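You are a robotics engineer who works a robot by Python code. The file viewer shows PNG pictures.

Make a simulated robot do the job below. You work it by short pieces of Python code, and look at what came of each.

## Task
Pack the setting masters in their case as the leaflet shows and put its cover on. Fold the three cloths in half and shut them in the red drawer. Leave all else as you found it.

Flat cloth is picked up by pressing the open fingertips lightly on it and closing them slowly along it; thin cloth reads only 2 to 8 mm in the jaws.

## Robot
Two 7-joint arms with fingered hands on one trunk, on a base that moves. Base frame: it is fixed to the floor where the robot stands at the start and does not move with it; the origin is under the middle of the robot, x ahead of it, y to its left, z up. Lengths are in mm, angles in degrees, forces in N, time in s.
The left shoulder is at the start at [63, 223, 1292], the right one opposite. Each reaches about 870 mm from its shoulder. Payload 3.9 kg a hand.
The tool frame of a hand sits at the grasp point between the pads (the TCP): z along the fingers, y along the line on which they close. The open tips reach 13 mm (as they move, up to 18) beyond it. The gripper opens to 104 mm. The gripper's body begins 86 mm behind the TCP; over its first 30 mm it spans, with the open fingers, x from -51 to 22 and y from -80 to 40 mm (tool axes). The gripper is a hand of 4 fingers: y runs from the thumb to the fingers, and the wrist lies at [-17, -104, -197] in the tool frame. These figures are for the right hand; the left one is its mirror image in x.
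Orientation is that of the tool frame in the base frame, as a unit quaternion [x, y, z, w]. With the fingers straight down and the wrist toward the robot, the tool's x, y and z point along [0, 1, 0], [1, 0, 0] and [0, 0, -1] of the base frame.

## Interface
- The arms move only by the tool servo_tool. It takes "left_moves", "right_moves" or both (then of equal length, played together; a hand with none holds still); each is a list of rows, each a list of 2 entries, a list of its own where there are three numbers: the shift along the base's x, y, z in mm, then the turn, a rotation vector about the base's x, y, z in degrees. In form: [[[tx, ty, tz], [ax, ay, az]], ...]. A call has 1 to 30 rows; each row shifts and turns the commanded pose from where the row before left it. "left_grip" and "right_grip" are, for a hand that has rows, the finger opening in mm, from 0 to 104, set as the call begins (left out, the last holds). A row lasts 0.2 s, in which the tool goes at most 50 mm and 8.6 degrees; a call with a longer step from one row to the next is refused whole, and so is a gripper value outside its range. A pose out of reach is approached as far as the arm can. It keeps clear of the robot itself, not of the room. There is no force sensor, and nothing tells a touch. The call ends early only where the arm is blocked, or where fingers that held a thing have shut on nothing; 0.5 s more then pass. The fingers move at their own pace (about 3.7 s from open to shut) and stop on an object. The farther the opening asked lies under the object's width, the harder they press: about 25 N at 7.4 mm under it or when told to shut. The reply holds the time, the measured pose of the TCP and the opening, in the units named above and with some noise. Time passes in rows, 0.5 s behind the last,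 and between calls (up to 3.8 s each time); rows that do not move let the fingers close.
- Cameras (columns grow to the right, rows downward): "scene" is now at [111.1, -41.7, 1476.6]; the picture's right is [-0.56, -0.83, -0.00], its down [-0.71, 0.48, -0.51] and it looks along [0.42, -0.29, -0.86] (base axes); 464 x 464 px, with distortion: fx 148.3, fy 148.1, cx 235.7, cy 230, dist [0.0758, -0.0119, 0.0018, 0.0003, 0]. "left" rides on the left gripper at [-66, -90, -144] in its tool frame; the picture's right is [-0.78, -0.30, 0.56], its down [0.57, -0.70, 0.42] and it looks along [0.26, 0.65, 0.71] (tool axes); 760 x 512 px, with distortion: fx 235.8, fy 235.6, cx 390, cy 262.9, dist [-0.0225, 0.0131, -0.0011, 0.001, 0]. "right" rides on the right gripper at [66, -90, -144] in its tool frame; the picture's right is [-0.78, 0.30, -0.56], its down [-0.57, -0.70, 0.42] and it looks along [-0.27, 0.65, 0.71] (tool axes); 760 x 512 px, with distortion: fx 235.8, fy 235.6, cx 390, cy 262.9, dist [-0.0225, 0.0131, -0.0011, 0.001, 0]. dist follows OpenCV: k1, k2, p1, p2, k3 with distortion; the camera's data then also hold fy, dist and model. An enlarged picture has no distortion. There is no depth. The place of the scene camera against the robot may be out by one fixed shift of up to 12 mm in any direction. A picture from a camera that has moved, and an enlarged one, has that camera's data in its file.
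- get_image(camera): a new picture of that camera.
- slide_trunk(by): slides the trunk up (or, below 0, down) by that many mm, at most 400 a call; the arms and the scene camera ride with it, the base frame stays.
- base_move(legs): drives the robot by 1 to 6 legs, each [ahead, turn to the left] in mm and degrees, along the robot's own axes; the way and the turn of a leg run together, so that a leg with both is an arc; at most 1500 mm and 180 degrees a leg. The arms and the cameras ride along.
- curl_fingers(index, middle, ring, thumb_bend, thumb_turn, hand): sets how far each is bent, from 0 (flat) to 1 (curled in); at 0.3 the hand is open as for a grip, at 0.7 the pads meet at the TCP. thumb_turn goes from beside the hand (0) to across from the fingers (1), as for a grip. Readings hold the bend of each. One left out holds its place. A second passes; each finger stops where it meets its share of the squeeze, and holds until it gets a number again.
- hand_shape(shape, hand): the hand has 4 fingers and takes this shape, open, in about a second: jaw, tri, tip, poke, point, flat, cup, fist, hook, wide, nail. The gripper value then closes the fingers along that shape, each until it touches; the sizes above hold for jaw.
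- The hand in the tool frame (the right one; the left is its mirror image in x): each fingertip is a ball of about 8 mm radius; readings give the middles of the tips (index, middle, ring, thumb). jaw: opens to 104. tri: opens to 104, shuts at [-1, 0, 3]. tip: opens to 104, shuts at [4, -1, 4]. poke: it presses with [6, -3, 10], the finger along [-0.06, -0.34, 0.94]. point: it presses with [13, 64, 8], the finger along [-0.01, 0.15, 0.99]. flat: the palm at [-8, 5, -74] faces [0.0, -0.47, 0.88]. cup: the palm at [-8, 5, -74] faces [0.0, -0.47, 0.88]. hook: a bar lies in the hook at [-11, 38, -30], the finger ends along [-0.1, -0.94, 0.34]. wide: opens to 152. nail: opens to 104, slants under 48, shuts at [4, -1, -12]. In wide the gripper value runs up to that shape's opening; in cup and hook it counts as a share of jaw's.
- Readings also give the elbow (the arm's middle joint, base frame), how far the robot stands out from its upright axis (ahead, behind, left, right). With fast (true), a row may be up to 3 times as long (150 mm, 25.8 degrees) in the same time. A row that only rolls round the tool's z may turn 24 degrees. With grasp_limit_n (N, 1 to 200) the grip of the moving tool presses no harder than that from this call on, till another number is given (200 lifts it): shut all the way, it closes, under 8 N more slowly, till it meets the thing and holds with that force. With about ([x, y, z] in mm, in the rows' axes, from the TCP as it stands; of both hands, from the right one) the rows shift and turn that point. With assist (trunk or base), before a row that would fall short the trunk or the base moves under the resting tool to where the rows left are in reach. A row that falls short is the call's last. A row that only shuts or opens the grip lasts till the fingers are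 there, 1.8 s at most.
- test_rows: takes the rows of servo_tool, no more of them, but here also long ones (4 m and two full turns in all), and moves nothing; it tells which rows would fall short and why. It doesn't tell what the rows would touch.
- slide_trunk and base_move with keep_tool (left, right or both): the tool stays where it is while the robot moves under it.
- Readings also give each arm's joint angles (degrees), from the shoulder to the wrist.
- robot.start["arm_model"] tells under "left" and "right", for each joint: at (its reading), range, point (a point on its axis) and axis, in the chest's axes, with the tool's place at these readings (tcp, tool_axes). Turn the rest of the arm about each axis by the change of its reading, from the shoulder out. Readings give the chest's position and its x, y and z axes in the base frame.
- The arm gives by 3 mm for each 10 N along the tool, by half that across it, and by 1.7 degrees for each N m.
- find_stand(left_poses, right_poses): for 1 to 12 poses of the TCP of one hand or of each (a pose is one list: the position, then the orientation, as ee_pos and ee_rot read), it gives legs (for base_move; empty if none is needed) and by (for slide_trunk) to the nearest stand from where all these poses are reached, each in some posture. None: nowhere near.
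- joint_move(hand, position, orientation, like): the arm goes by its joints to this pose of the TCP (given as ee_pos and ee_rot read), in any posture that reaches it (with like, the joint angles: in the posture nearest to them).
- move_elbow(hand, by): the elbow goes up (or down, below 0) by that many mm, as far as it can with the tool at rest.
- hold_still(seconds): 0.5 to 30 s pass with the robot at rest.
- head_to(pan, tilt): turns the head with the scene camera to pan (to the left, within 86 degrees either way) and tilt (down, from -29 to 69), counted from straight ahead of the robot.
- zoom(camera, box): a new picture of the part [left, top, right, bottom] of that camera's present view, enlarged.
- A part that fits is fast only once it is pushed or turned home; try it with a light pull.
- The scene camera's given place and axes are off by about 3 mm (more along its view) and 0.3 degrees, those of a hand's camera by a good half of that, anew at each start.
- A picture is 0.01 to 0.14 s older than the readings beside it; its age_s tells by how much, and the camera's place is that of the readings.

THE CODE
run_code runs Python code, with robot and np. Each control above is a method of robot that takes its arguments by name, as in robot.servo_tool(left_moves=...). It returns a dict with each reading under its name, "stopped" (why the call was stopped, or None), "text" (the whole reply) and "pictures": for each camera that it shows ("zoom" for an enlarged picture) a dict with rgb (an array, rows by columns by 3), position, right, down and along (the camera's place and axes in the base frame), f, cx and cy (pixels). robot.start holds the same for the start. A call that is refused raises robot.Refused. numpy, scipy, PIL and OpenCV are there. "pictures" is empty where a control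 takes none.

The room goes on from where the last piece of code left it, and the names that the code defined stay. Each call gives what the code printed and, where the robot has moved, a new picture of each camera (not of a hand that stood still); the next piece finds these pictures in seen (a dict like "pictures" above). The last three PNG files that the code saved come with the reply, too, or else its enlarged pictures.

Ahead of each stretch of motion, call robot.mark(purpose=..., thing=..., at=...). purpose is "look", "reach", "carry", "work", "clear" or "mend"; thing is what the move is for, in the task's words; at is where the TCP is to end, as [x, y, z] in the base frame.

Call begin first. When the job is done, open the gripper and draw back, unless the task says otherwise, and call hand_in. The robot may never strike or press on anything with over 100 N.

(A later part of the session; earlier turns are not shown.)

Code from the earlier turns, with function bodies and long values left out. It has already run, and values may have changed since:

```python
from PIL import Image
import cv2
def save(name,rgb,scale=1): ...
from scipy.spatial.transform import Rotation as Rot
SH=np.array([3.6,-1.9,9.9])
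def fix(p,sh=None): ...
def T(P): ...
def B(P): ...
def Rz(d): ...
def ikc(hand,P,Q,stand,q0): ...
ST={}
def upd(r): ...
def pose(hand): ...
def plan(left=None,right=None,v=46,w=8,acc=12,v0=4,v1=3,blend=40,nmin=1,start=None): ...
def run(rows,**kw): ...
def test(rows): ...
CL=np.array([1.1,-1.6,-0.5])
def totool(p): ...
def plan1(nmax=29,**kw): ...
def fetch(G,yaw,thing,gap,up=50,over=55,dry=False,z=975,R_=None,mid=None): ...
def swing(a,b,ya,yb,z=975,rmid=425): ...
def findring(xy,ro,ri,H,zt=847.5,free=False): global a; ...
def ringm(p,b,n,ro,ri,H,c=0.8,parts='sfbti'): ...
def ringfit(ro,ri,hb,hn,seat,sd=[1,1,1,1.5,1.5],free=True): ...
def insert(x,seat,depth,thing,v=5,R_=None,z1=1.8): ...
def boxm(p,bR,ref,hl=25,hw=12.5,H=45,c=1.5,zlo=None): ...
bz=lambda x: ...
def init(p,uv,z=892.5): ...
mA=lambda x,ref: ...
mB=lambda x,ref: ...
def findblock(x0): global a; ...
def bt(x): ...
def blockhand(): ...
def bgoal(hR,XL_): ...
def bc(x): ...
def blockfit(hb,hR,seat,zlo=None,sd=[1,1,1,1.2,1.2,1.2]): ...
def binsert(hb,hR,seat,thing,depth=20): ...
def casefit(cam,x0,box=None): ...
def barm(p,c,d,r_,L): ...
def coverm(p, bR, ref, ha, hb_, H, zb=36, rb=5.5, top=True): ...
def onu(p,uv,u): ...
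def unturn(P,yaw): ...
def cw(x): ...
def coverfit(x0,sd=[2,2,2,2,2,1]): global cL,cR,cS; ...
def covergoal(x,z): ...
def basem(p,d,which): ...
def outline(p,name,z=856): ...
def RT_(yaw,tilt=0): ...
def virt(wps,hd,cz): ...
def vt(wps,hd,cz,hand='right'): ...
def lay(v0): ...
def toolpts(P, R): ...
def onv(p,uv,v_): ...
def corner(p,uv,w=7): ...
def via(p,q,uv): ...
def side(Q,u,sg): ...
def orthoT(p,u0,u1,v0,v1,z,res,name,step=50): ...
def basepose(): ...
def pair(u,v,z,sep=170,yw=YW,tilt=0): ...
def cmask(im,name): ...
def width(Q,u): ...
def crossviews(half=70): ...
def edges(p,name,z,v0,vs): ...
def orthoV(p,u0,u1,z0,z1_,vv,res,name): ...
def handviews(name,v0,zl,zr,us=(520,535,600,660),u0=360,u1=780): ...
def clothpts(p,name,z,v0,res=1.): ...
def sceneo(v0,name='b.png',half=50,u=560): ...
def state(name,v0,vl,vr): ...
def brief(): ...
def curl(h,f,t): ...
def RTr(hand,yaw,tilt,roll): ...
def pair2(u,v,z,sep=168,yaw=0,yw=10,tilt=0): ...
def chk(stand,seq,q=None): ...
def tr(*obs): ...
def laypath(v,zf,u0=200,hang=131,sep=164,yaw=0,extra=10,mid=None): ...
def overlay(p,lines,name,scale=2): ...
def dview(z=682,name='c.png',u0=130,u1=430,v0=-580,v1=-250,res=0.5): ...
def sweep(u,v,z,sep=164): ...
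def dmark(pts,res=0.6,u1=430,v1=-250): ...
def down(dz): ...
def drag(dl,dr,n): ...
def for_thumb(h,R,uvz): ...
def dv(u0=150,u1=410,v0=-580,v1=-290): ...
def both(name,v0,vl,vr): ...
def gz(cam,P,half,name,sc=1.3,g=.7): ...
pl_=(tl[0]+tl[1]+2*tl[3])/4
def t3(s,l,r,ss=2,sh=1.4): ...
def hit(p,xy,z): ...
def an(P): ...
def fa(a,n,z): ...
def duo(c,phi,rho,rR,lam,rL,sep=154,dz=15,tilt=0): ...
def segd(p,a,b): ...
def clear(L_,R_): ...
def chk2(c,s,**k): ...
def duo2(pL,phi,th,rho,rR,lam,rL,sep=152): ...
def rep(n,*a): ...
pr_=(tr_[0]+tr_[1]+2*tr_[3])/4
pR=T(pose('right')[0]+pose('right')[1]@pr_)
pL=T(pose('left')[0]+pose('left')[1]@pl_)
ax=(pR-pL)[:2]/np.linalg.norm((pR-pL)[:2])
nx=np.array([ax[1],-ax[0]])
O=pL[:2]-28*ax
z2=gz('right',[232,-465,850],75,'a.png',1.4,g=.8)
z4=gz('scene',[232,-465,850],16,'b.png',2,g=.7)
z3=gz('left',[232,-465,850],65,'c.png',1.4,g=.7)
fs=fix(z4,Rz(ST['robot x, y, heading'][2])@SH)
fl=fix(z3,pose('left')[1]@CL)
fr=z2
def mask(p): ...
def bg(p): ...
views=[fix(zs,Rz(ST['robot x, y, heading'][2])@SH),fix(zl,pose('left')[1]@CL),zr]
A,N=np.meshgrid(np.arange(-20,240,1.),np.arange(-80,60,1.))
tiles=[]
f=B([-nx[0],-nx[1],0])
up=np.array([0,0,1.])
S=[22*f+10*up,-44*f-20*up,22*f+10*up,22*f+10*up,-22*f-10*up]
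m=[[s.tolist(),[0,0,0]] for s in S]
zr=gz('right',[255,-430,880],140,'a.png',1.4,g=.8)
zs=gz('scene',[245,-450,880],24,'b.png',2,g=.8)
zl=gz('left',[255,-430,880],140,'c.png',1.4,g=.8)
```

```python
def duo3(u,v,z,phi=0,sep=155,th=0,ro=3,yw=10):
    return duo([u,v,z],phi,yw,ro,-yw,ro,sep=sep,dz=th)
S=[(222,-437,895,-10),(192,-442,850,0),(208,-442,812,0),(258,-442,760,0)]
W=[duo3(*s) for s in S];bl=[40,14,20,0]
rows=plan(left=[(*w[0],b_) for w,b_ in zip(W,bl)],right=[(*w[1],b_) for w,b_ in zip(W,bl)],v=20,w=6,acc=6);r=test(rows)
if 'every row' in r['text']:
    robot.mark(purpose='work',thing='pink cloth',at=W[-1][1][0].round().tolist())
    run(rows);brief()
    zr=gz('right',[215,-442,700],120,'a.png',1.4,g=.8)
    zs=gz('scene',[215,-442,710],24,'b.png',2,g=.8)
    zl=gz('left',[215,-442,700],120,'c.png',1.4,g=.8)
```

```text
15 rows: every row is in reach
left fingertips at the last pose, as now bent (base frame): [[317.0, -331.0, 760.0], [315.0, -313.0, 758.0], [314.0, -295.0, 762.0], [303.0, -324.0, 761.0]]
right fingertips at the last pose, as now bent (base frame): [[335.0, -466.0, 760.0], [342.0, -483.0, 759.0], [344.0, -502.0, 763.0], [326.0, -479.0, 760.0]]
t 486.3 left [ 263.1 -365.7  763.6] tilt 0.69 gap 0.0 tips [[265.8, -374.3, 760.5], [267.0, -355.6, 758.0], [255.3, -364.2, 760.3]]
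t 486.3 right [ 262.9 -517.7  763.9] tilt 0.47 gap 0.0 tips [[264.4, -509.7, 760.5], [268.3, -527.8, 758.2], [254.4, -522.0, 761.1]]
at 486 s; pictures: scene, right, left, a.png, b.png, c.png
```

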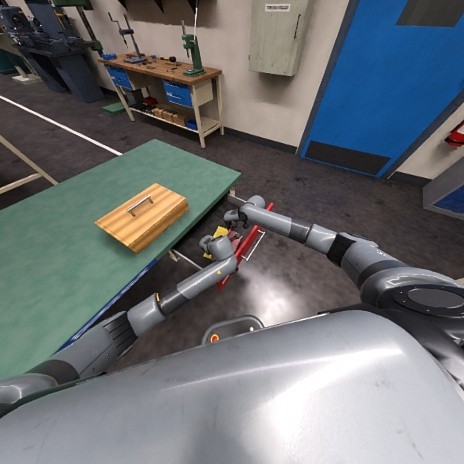

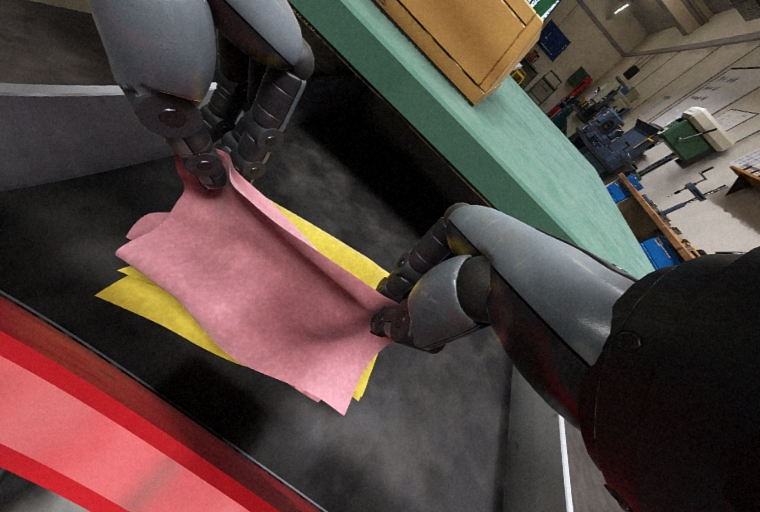

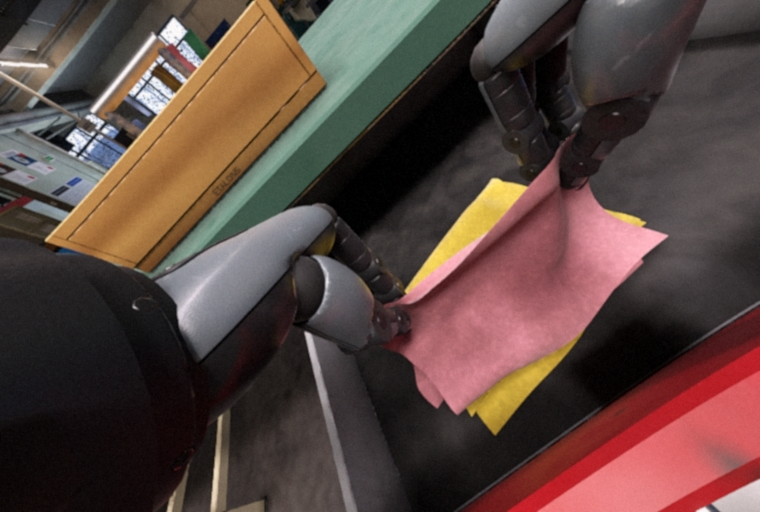

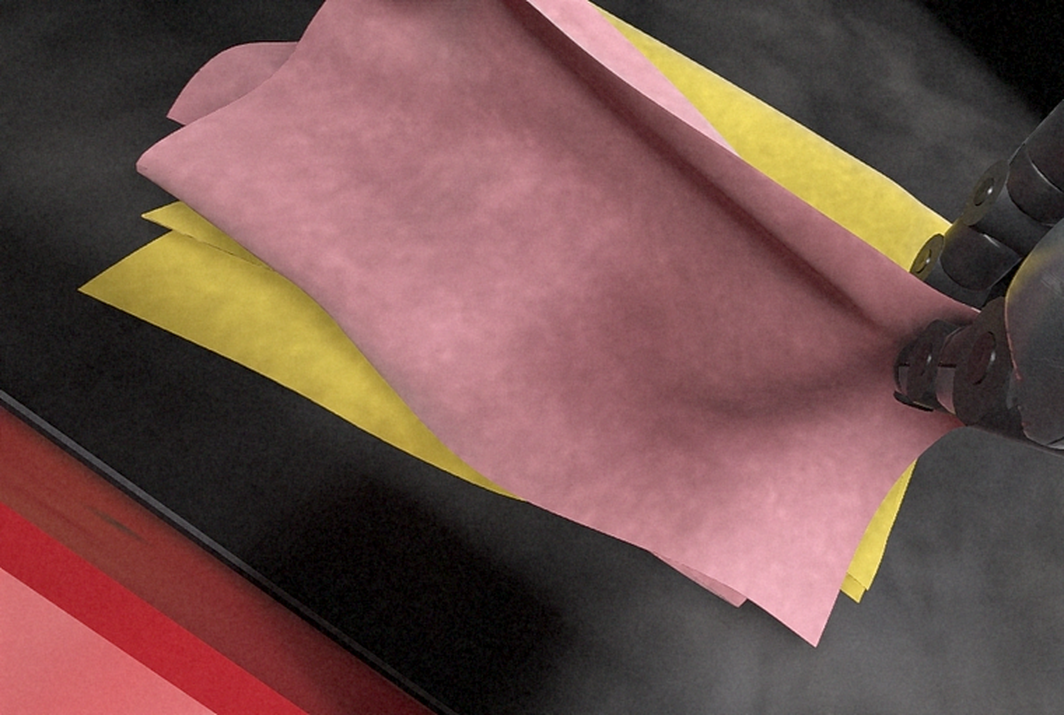

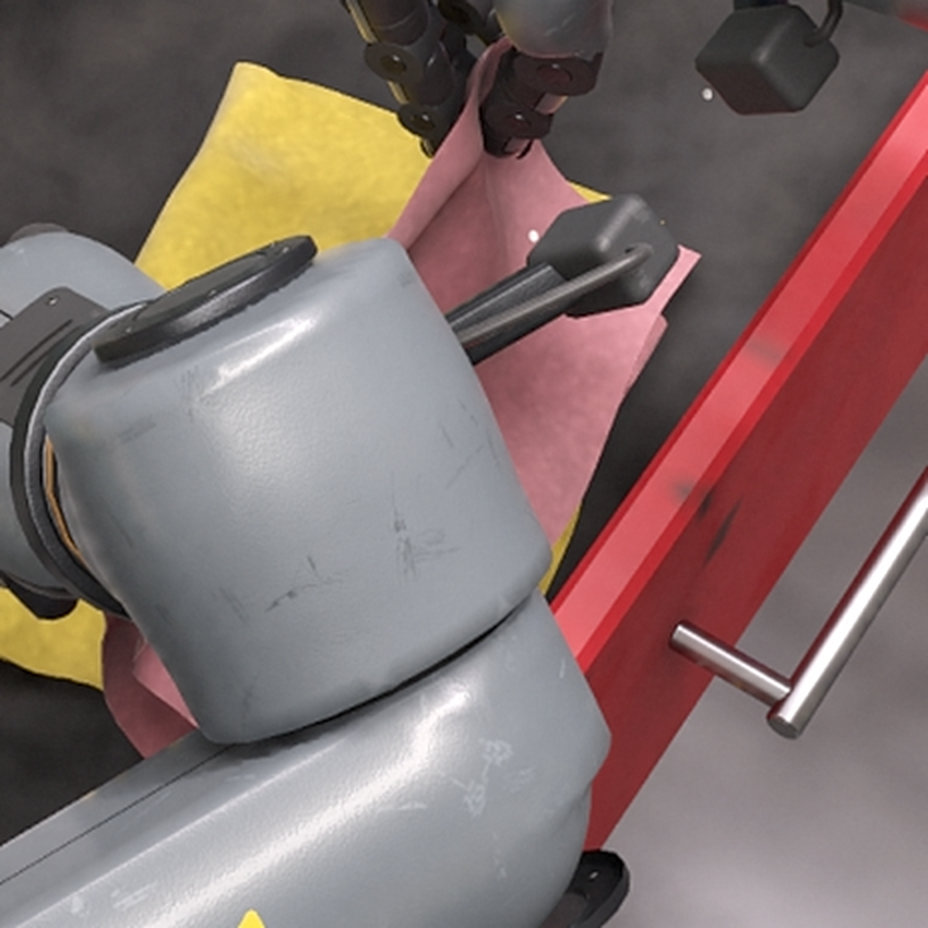

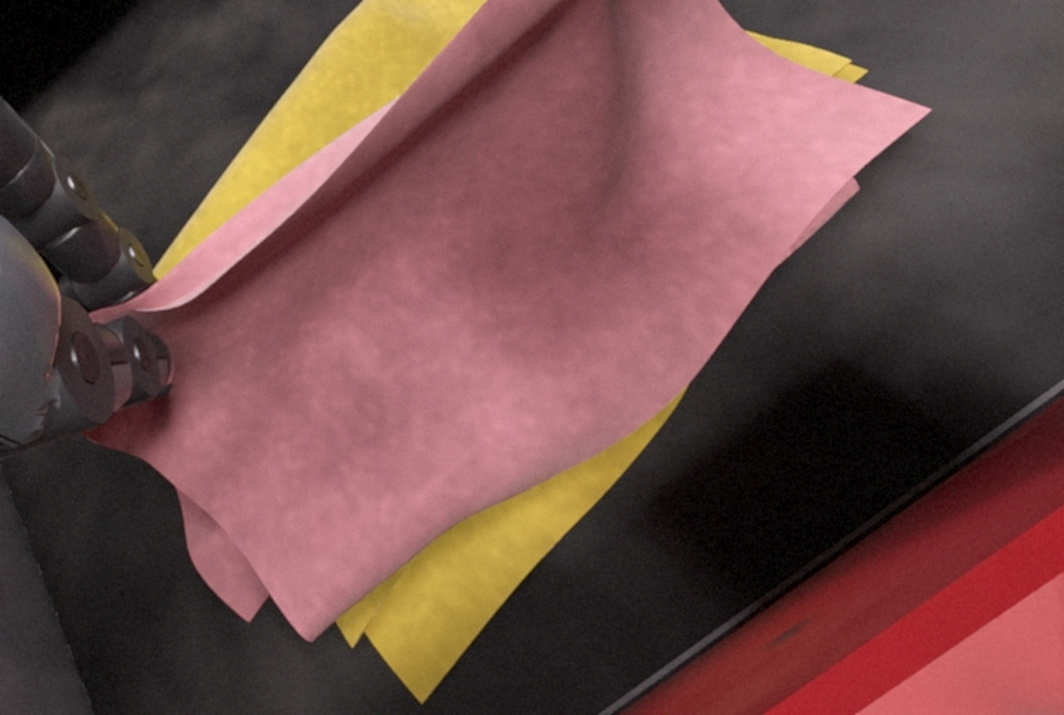

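```python
fs=fix(zs,Rz(ST['robot x, y, heading'][2])@SH);fl=fix(zl,pose('left')[1]@CL);fr=zr
pR=T(pose('right')[0]+pose('right')[1]@pr_);pL=T(pose('left')[0]+pose('left')[1]@pl_);print(pL,pR)
for n,a in dict(NR=((700,255),(932,109),(818,647)),FR=((667,322),(858,188),(738,606)),NL=(None,(312,641),(138,166)),FL=(None,(249,622),(166,118)),YNL=(None,(423,703),(78,290)),YNL2=(None,(353,648),(141,216)),YNR=(None,(868,70),(859,602))).items():
    print(n,*t3(*a))
z2=gz('right',[205,-365,692],50,'a.png',1.4,g=.9)
z3=gz('left',[205,-365,692],60,'b.png',1.4,g=.8)
gl=fix(robot.get_image(camera='left')['pictures']['left'],pose('left')[1]@CL);gr=robot.get_image(camera='right')['pictures']['right'];I=[]
for p in(gl,gr):
    orthoT(p,150,330,-580,-300,688,0.4,'c.png');I.append(Image.open('c.png').copy())
Wd=Image.new('RGB',(2*I[0].width,I[0].height));[Wd.paste(i,(k*I[0].width,0)) for k,i in enumerate(I)];Wd.save('c.png')
```

```text
[ 260.  -364.5  759.3] [ 259.5 -519.7  759.5]
NR [ 206.9 -555.5  687.4] [2.5, 2.2, 0.5]
FR [ 202.4 -528.2  690.2] [2.7, 2.8, 0.6]
NL [ 196.4 -346.2  692.3] [0.7, 0.7]
FL [ 211.5 -328.2  677.1] [0.1, 0.1]
YNL [ 173.  -359.2  679.2] [0.2, 0.2]
YNL2 [ 190.5 -352.5  683.3] [0.3, 0.3]
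YNR [ 225.4 -564.8  674.6] [0.0, 0.0]
at 486 s; pictures: a.png, b.png, c.png
```

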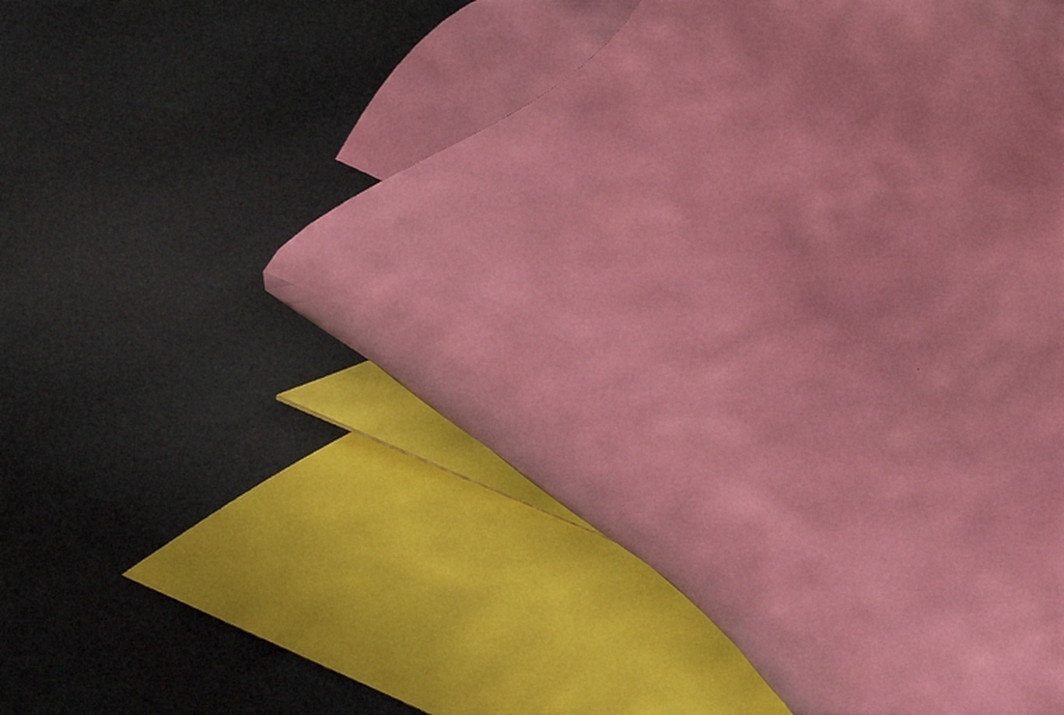

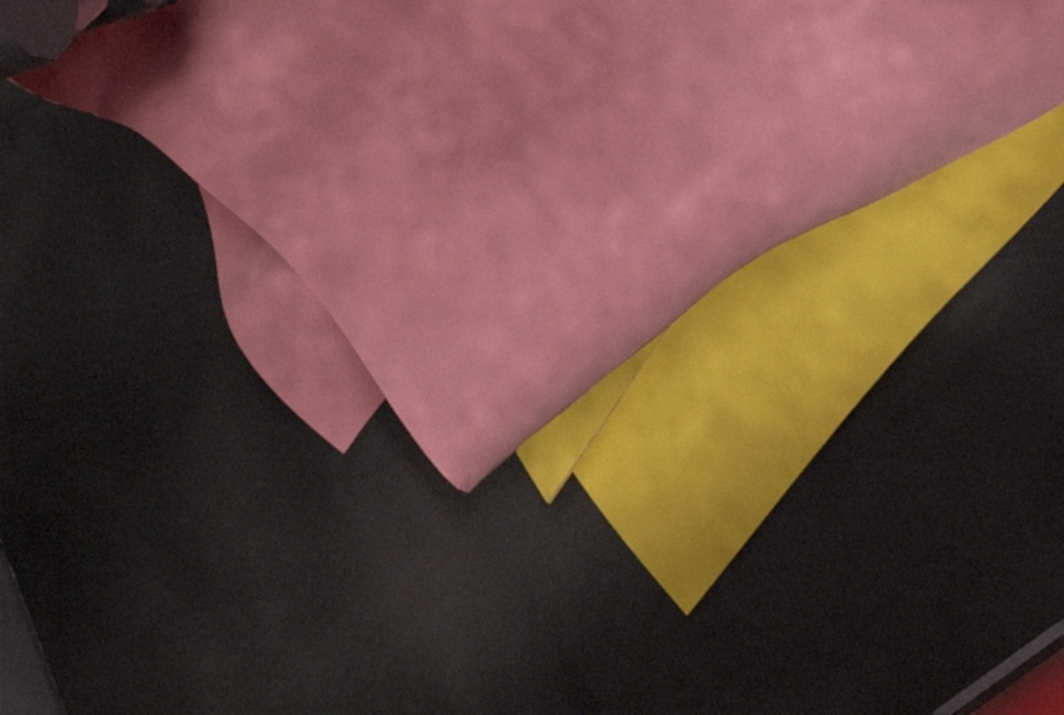

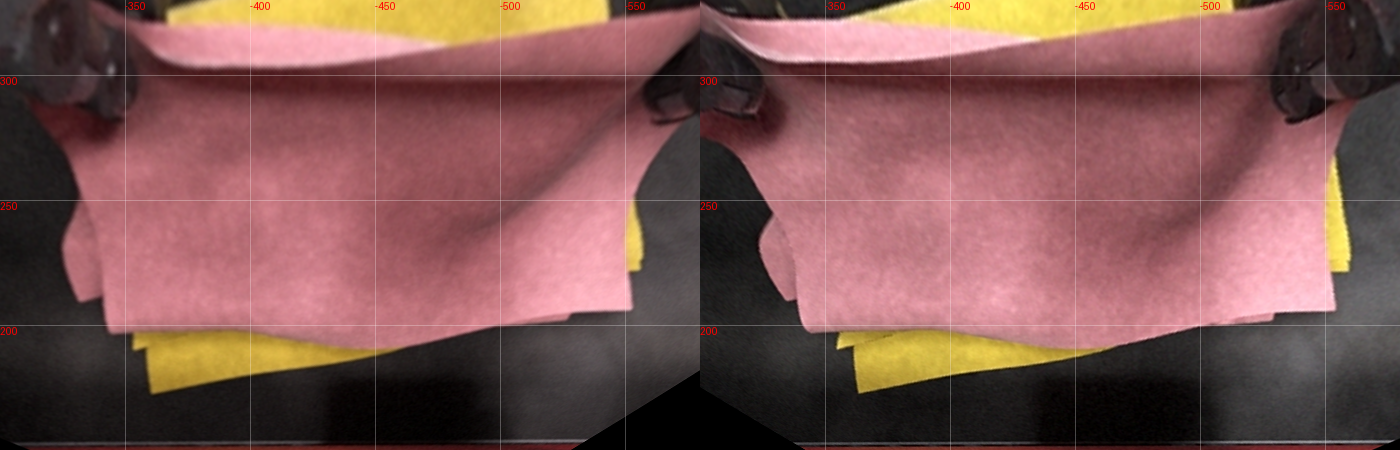

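```python
print(ST['trunk travel left (down, up)'], ST['chest position'], ST['stands out'])
def Rhand(hand,az,pitch,spin=0):
    # 'handshake' pose: tool z along azimuth az (table) and pitch up; index side up
    z=np.array([np.cos(np.radians(az))*np.cos(np.radians(pitch)),np.sin(np.radians(az))*np.cos(np.radians(pitch)),np.sin(np.radians(pitch))])
    up=np.array([0,0,1.])-z*z[2];up/=np.linalg.norm(up);x=up if hand=='right' else -up
    R=np.array([B(x),B(np.cross(z,x)),B(z)]).T
    return R@Rot.from_euler('z',spin,degrees=True).as_matrix()
def ik1(hand,P,R,dz=0,q0=None):
    bx,by,bh=ST['robot x, y, heading'];e,q,el=ikc(hand,B(P),R,(bx,by,bh,ST['chest position'][2]+dz),q0 if q0 is not None else ST[hand+'_joint angles'])
    m=np.array([1,1,1] if hand=='right' else [-1,1,1]);return round(e,1),q.round(),T(el).round(),T(B(P)+R@(np.array([-17,-104,-197])*m)).round()
for dz in(0,80):
  for yaw,tilt,roll in((-10,0,0),(-10,20,0),(-10,15,-15),(-25,15,0),(10,25,-15)):
    print('L',dz,yaw,tilt,roll,*ik1('left',[275,-420,1130],RTr('left',yaw,tilt,roll),dz))
for dz in(0,80):
  for az,p in((-47,0),(-47,15),(-30,10),(-10,10),(30,0),(70,0)):
    print('R',dz,az,p,*ik1('right',[255,-430,925],Rhand('right',az,p),dz))
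```

```text
[-668.0, 272.0] [-86.1, -51.6, 1215.6] [650.0, 240.0, 340.0, 440.0]
L 0 -10 0 0 53.4 [  42.  -22.  -22.   96.  -42. -114.   49.] [ 139. -158. 1026.] [ 176. -385. 1327.]
L 0 -10 20 0 0.0 [  39.  -22.  -33.   96.  -56. -114.   51.] [ 132. -152. 1019.] [ 115. -375. 1280.]
L 0 -10 15 -15 0.0 [  37.  -13.  -36.  109.  -40. -114.   62.] [ 168. -129. 1002.] [ 140. -328. 1283.]
L 0 -25 15 0 0.0 [  39.  -16.  -33.  106.  -40. -114.   43.] [ 160. -142. 1012.] [ 145. -341. 1293.]
L 0 10 25 -15 0.0 [  37.  -21.  -36.   93.  -64. -114.   71.] [ 128. -144. 1011.] [  93. -384. 1255.]
L 80 -10 0 0 13.5 [  33.  -22.  -27.   96.  -42. -114.   54.] [ 123. -135. 1083.] [ 176. -385. 1327.]
L 80 -10 20 0 0.0 [  33.  -10.  -44.   97.  -46. -114.   64.] [ 167. -109. 1067.] [ 115. -375. 1280.]
L 80 -10 15 -15 0.0 [  36.    7.  -50.  113.  -23. -114.   84.] [ 243.  -74. 1071.] [ 140. -328. 1283.]
L 80 -25 15 0 0.0 [  37.    4.  -47.  110.  -22. -114.   64.] [ 233.  -88. 1074.] [ 145. -341. 1293.]
L 80 10 25 -15 0.0 [  30.  -12.  -45.   93.  -56. -114.   83.] [ 152. -106. 1062.] [  93. -384. 1255.]
R 0 -47 0 0.0 [-11. -17. -41.  97.  73.  72.  -9.] [-148. -155.  945.] [ 197. -215.  908.]
R 0 -47 15 0.0 [ -3. -13. -42.  85.  66.  80.  10.] [-137. -190.  938.] [ 204. -223.  858.]
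R 0 -30 10 0.0 [-15.  -7. -41. 102.  70.  55.   6.] [-198. -172.  935.] [ 142. -244.  874.]
R 0 -10 10 0.0 [-19.   2. -35. 111.  75.  30.   9.] [-246. -189.  934.] [  85. -294.  874.]
R 0 30 0 0.0 [-12.  13. -19. 116.  72. -21.  29.] [-269. -257.  933.] [  32. -438.  908.]
R 0 70 0 0.0 [ 15.  27. -17.  87. 118. -60.   5.] [-211. -406.  972.] [  90. -580.  908.]
R 80 -47 0 0.0 [ -6. -16. -38.  80.  73.  76.   4.] [-134. -177. 1022.] [ 197. -215.  908.]
R 80 -47 15 0.0 [  5. -15. -40.  64.  69.  88.  23.] [-106. -213. 1023.] [ 204. -223.  858.]
R 80 -30 10 0.0 [ -8.  -6. -41.  84.  67.  63.  19.] [-180. -200. 1010.] [ 142. -244.  874.]
R 80 -10 10 0.0 [-10.   7. -41.  94.  69.  44.  26.] [-236. -237. 1007.] [  85. -294.  874.]
R 80 30 0 0.0 [-10.  11. -15. 101. 102. -25.  -5.] [-255. -261. 1010.] [  32. -438.  908.]
R 80 70 0 0.0 [ 18.  20. -15.  69. 117. -67.  -9.] [-176. -392. 1044.] [  90. -580.  908.]
at 486 s; pictures: none, as the robot has not moved
```

```python
for P,yaw,tilt,roll in(([300,-385,1110],-46,10,0),([300,-385,1110],-40,15,0),([310,-380,1120],-50,10,0),([290,-375,960],-25,0,0)):
    print('L',P,yaw,tilt,roll,*ik1('left',P,RTr('left',yaw,tilt,roll)))
for az,p in((60,-15),(75,-15),(45,-10)): print('R',az,p,*ik1('right',[255,-385,915],Rhand('right',az,p)))
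def duo4(pL,phi,th,rho,rR,lam,rL,sep=152,tl=0):
    a=Rz(phi)@np.array([0,1.,0]);f=B(Rz(phi)@np.array([1.,0,0]));pL=np.array(pL,float);pR=pL-sep*(a*np.cos(np.radians(th))+[0,0,np.sin(np.radians(th))])
    Rr=Rot.from_rotvec(np.radians(rR)*f).as_matrix()@RT_(phi+rho,0);Rl=Rot.from_rotvec(-np.radians(rL)*f).as_matrix()@RT_(phi+lam,tl)
    L_,R_=(B(pL)-Rl@pl_,Rl),(B(pR)-Rr@pr_,Rr);print(pR.round(),clear(L_,R_),ik1('left',T(L_[0]),L_[1])[:2],ik1('right',T(R_[0]),R_[1])[:2]);return L_,R_
W=[duo4([245,-365,850],0,0,10,3,-10,3,sep=154),duo4([280,-372,970],-20,18,8,20,-10,2,tl=3,sep=150),duo4([302,-382,1105],-36,50,3,52,-10,0,tl=11,sep=140)]
rows=plan(left=[(*w[0],40) for w in W],right=[(*w[1],40) for w in W],v=36,w=8);r=test(rows)
```

```text
L [300, -385, 1110] -46 10 0 0.1 [  46.   26.  -39.  128.   16. -112.   59.] [ 337.  -44. 1053.] [ 217. -275. 1286.]
L [300, -385, 1110] -40 15 0 0.0 [  45.   25.  -43.  128.    6. -113.   63.] [ 331.  -47. 1047.] [ 195. -275. 1273.]
L [310, -380, 1120] -50 10 0 0.0 [  44.   26.  -35.  129.   18. -110.   53.] [ 335.  -40. 1047.] [ 235. -264. 1296.]
L [290, -375, 960] -25 0 0 0.0 [  35.   23.  -51.  118.    5. -112.   80.] [ 299.  -19. 1003.] [ 203. -316. 1157.]
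R 60 -15 0.0 [  7.  37. -28. 112.  93. -35.  23.] [-271. -405.  981.] [  68. -502.  950.]
R 75 -15 0.0 [ 17.  34. -27.  99. 108. -53.   9.] [-226. -428.  988.] [ 104. -546.  950.]
R 45 -10 0.0 [ -7.  23. -24. 117.  70. -30.  33.] [-282. -311.  944.] [  42. -451.  932.]
[ 245. -519.  850.] [33. 33.] (np.float64(0.0), array([  23.,   15.,  -59.,  107.,  -11., -108.,   96.])) (np.float64(0.0), array([ 36.,  46., -46., 101.,  65., -55.,  -7.]))
[ 231. -506.  924.] [69. 69.] (np.float64(0.0), array([  34.,   25.,  -52.,  122.,    3., -109.,   77.])) (np.float64(0.0), array([ 29.,  50., -34., 112.,  65., -57.,  20.]))
[ 249. -455.  998.] [124. 124.] (np.float64(0.0), array([  45.,   28.,  -40.,  129.,   15., -110.,   60.])) (np.float64(0.0), array([ 14.,  38., -19., 122.,  62., -55.,  46.]))
14 rows: every row is in reach
left fingertips at the last pose, as now bent (base frame): [[354.0, -345.0, 1107.0], [364.0, -329.0, 1105.0], [373.0, -313.0, 1110.0], [348.0, -331.0, 1105.0]]
right fingertips at the last pose, as now bent (base frame): [[320.0, -412.0, 1005.0], [317.0, -422.0, 990.0], [307.0, -434.0, 979.0], [307.0, -413.0, 998.0]]
at 486 s; pictures: scene
```

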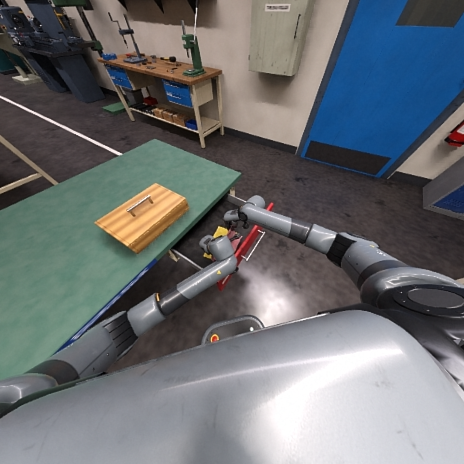

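```python
robot.mark(purpose='mend',thing='pink cloth',at=W[-1][0][0].round().tolist())
run(rows);brief()
zr=gz('right',[280,-400,980],160,'a.png',1.2,g=.8)
zs=gz('scene',[280,-400,980],36,'b.png',1.8,g=.8)
zl=gz('left',[280,-400,980],110,'c.png',1.2,g=.8)
```

```text
t 489.4 left [ 302.6 -384.1 1110.4] tilt 10.68 gap 0.0 tips [[300.4, -393.0, 1107.7], [312.5, -378.6, 1105.7], [297.8, -378.8, 1105.8]]
t 489.4 right [ 250.4 -458.9 1002.6] tilt 2.48 gap 0.0 tips [[256.8, -454.2, 1006.2], [252.1, -463.5, 990.7], [243.1, -453.7, 998.3]]
at 490 s; pictures: scene, right, left, a.png, b.png, c.png
```

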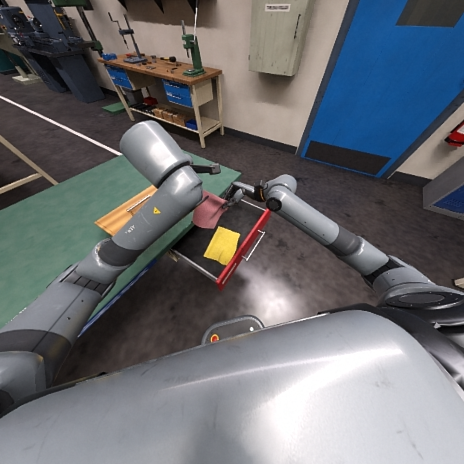

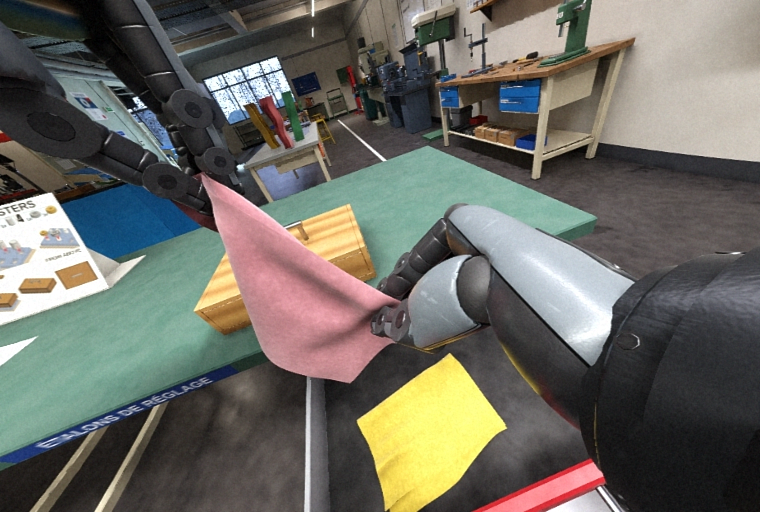

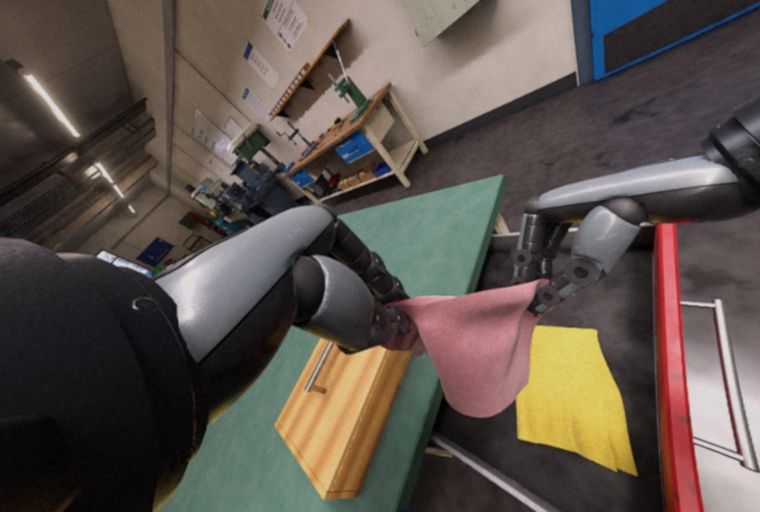

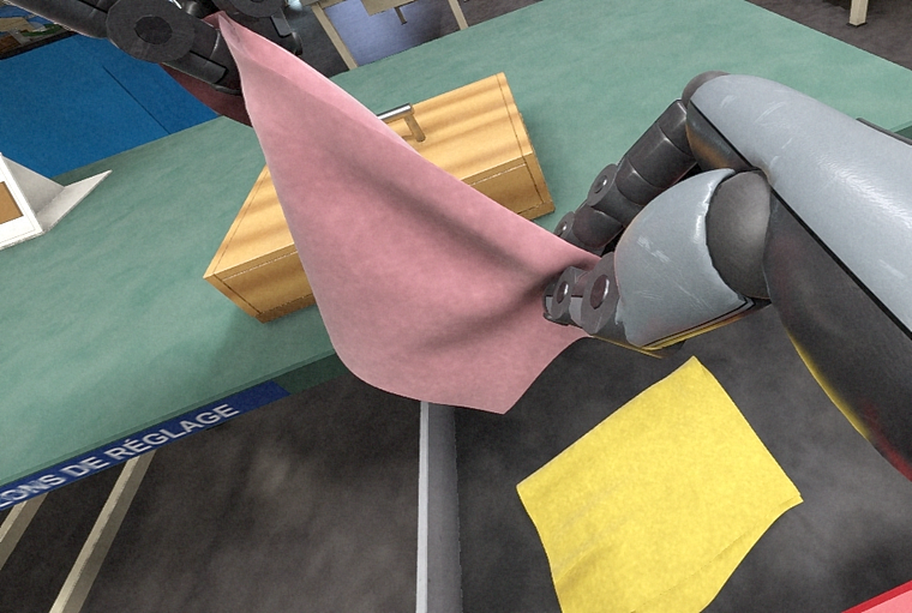

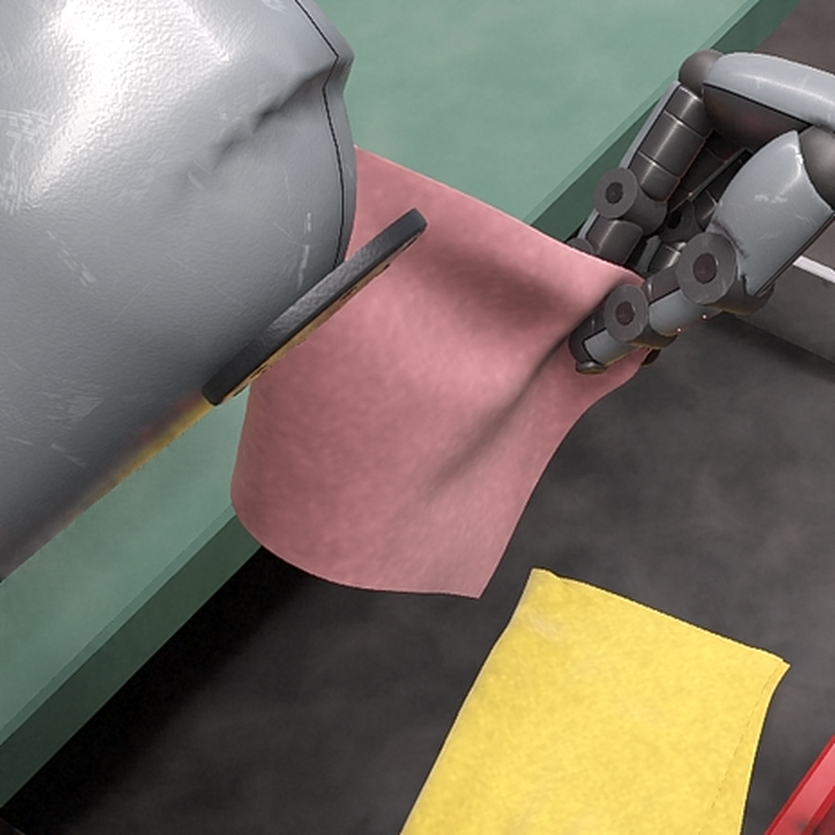

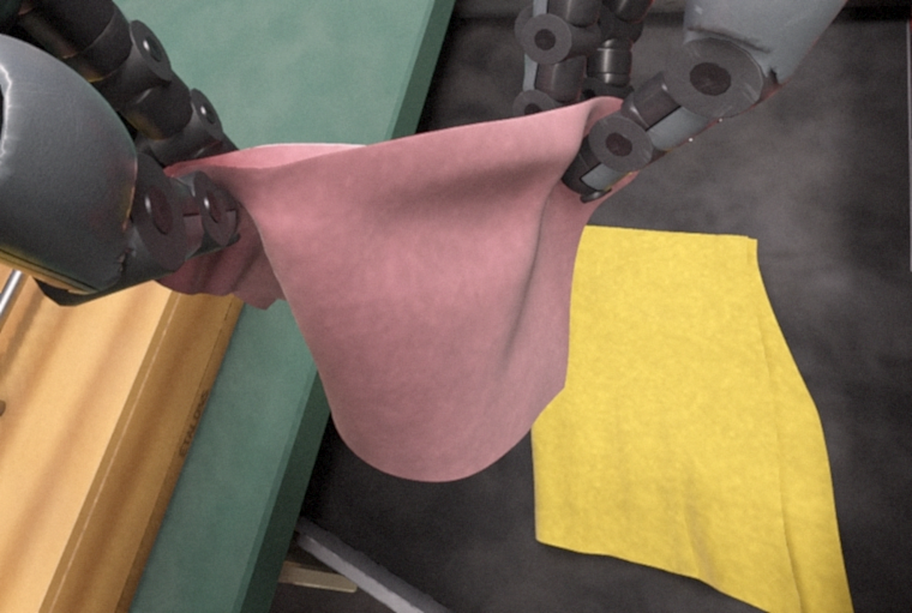

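```python
fs=fix(zs,Rz(ST['robot x, y, heading'][2])@SH);fl=fix(zl,pose('left')[1]@CL);fr=zr
print('NR',*t3((481,598),(565,386),(503,414),ss=1.8,sh=1.2))
P0,R0_=pose('right');R1=Rhand('right',60,-16)
rows=plan(right=[(P0-32*R0_[:,2],R0_,18),(B([226,-468,930]),R1)],v=22,w=6,acc=5,v0=1.5)
rows['right_moves']=[[[0,0,.05],[0,0,0]]]*2+rows['right_moves'];r=test(rows)
if 'every row' in r['text']:
    robot.mark(purpose='mend',thing='pink cloth',at=B([226,-468,930]).round().tolist())
    run(rows,right_grip=54);brief()
    zr=gz('right',[280,-390,960],150,'a.png',1.4,g=.8)
    zs=gz('scene',[270,-410,960],30,'b.png',2,g=.8)
    zl=gz('left',[270,-410,960],90,'c.png',1.4,g=.8)
```

```text
NR [ 257.2 -394.8  914.8] [1.5, 2.2, 1.0]
11 rows: every row is in reach
right fingertips at the last pose, as now bent (base frame): [[296.0, -426.0, 935.0], [296.0, -430.0, 918.0], [288.0, -438.0, 902.0], [284.0, -425.0, 927.0]]
t 493.5 left [ 302.9 -383.8 1110.1] tilt 10.68 gap 0.0 tips [[300.6, -392.7, 1107.4], [312.7, -378.3, 1105.4], [298.1, -378.5, 1105.5]]
t 493.5 right [ 226.3 -467.7  929.2] tilt -0.01 gap 52.9 tips [[259.5, -478.7, 938.4], [257.5, -484.1, 917.1], [196.3, -447.7, 928.9]]
at 494 s; pictures: scene, right, a.png, b.png, c.png
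```

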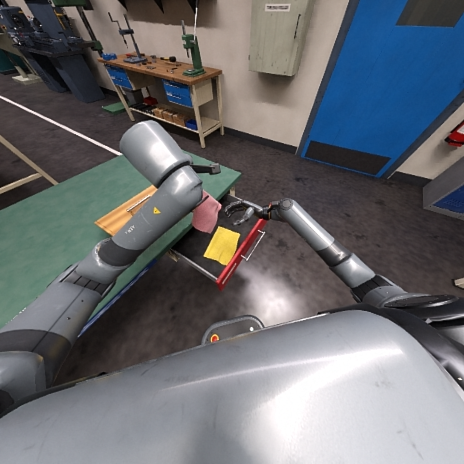

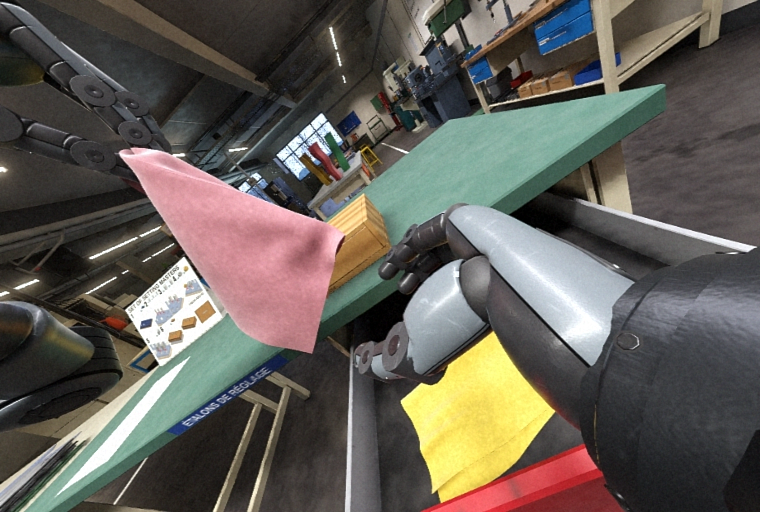

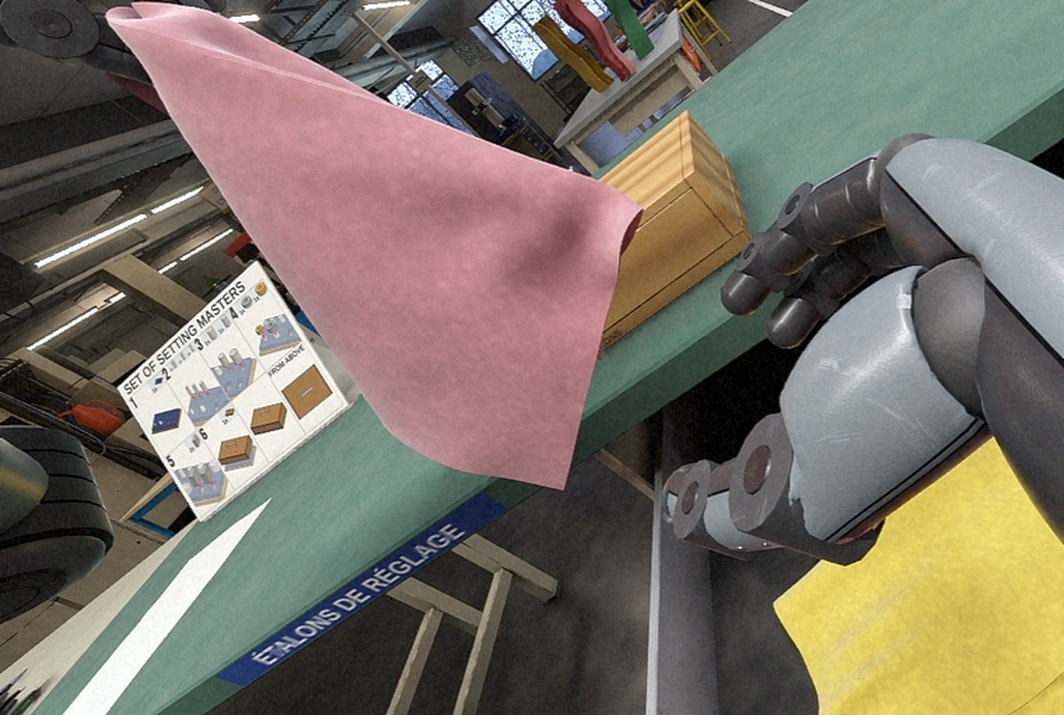

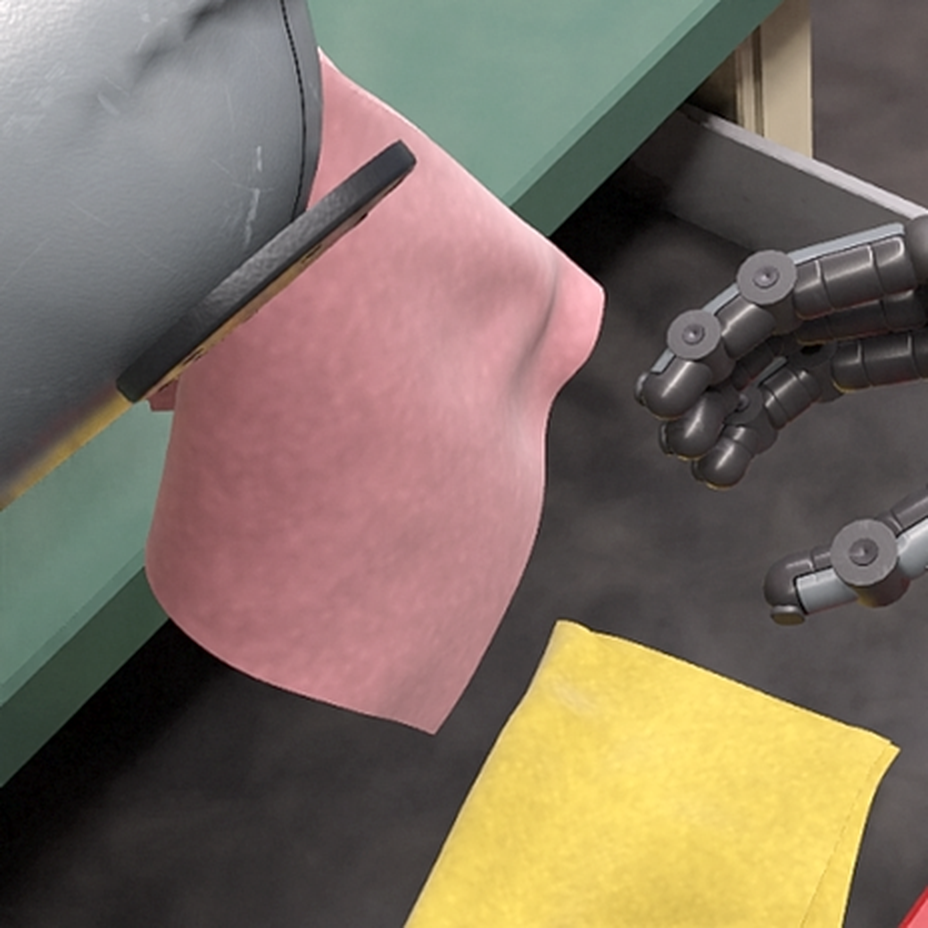

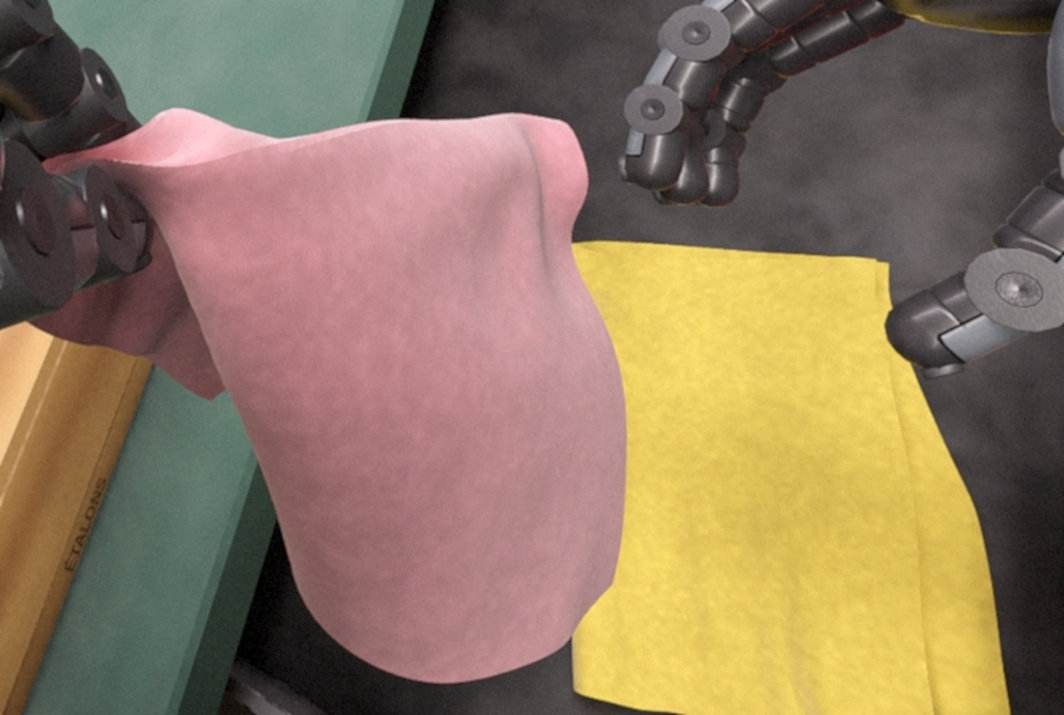

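```python
fs=fix(zs,Rz(ST['robot x, y, heading'][2])@SH);fl=fix(zl,pose('left')[1]@CL);fr=zr
pL=T(pose('left')[0]+pose('left')[1]@pl_)
NR=rep('NR',(433,735),(613,583),(564,490));rep('NR sr',(433,735),None,(564,490))
nub=rep('nub',(605,297),(572,128),(642,210))
def ray(p,xy):
    d=np.array(p['right'])*(xy[0]-p['cx'])/p['f']+np.array(p['down'])*(xy[1]-p['cy'])/p['f']+np.array(p['along']);return T(p['position']),T(d/np.linalg.norm(d))
def curve(pa,ptsa,sa,pb,ptsb,sb):
    # for each point of view a, the best crossing with the polyline of view b
    ptsb=np.array(ptsb,float);D=np.vstack([np.linspace(a,b,30) for a,b in zip(ptsb,ptsb[1:])]);out=[]
    for xy in ptsa:
        R_=[tr((pa,np.array(xy)/sa),(pb,d/sb)) for d in D];X,e=min(R_,key=lambda x:x[1][0]);out.append(X);print(xy,X,e[0])
    return np.array(out)
print('long');E1=curve(fr,[(572,455),(584,410),(600,350),(615,280)],1.4,fs,[(433,735),(480,640),(520,575),(542,510),(548,415),(590,355)],2)
print('short');E2=curve(fs,[(385,718),(320,702),(250,678),(190,642)],2,fr,[(564,490),(510,478),(455,468),(420,453),(390,432),(360,395)],1.4)
print(T(fr['position']))
```

```text
NR [ 254.  -367.2  914.3] [1.9, 2.1, 0.9] 197
NR sr [ 253.9 -368.6  914.5] [0.9, 0.9] 197
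nub [ 266.6 -469.7  982.2] [1.5, 3.2, 1.8] 155
long
(572, 455) [ 254.4 -384.   925.4] 0.1
(584, 410) [ 252.8 -405.1  940. ] 0.1
(600, 350) [ 256.8 -426.4  954.4] 0.1
(615, 280) [ 263.7 -447.3  969.9] 0.1
short
(385, 718) [ 252.3 -353.5  943.9] 0.0
(320, 702) [ 257.7 -340.3  962.8] 0.0
(250, 678) [ 268.  -330.9  976.1] 0.1
(190, 642) [ 278.4 -325.9  988.6] 0.0
[  89.8 -527.7 1032.5]
at 494 s; pictures: none, as the robot has not moved
```

```python
P0,R0_=pose('left');R1=RTr('left',-100,5,0);P1=B([312,-384,1112])
rows=plan(left=[(P1,R1)],w=8);r=test(rows);print(ik1('left',T(P1),R1),clear((P1,R1),pose('right')))
if 'every row' in r['text']:
    robot.mark(purpose='mend',thing='pink cloth',at=P1.round().tolist())
    run(rows);brief()
    zr=gz('right',[280,-380,970],140,'a.png',1.4,g=.8)
    zs=gz('scene',[280,-380,970],32,'b.png',2,g=.8)
    zl=gz('left',[280,-380,960],100,'c.png',1.4,g=.8)
```

```text
11 rows: every row is in reach
left fingertips at the last pose, as now bent (base frame): [[357.0, -339.0, 1108.0], [375.0, -338.0, 1107.0], [393.0, -336.0, 1112.0], [364.0, -326.0, 1108.0]]
(np.float64(0.0), array([ 41.,  26., -17., 122.,  56., -98.,   5.]), array([ 338.,  -25., 1044.]), array([ 350., -268., 1299.])) [334. 227.]
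t 496.2 left [ 311.9 -384.1 1111.7] tilt 5.28 gap 0.0 tips [[303.4, -387.1, 1108.5], [322.2, -388.4, 1106.8], [314.8, -375.5, 1107.7]]
t 496.2 right [ 226.2 -467.8  929.4] tilt -0.01 gap 52.9 tips [[259.5, -478.8, 938.6], [257.5, -484.2, 917.3], [196.3, -447.8, 929.1]]
at 497 s; pictures: scene, left, a.png, b.png, c.png
```

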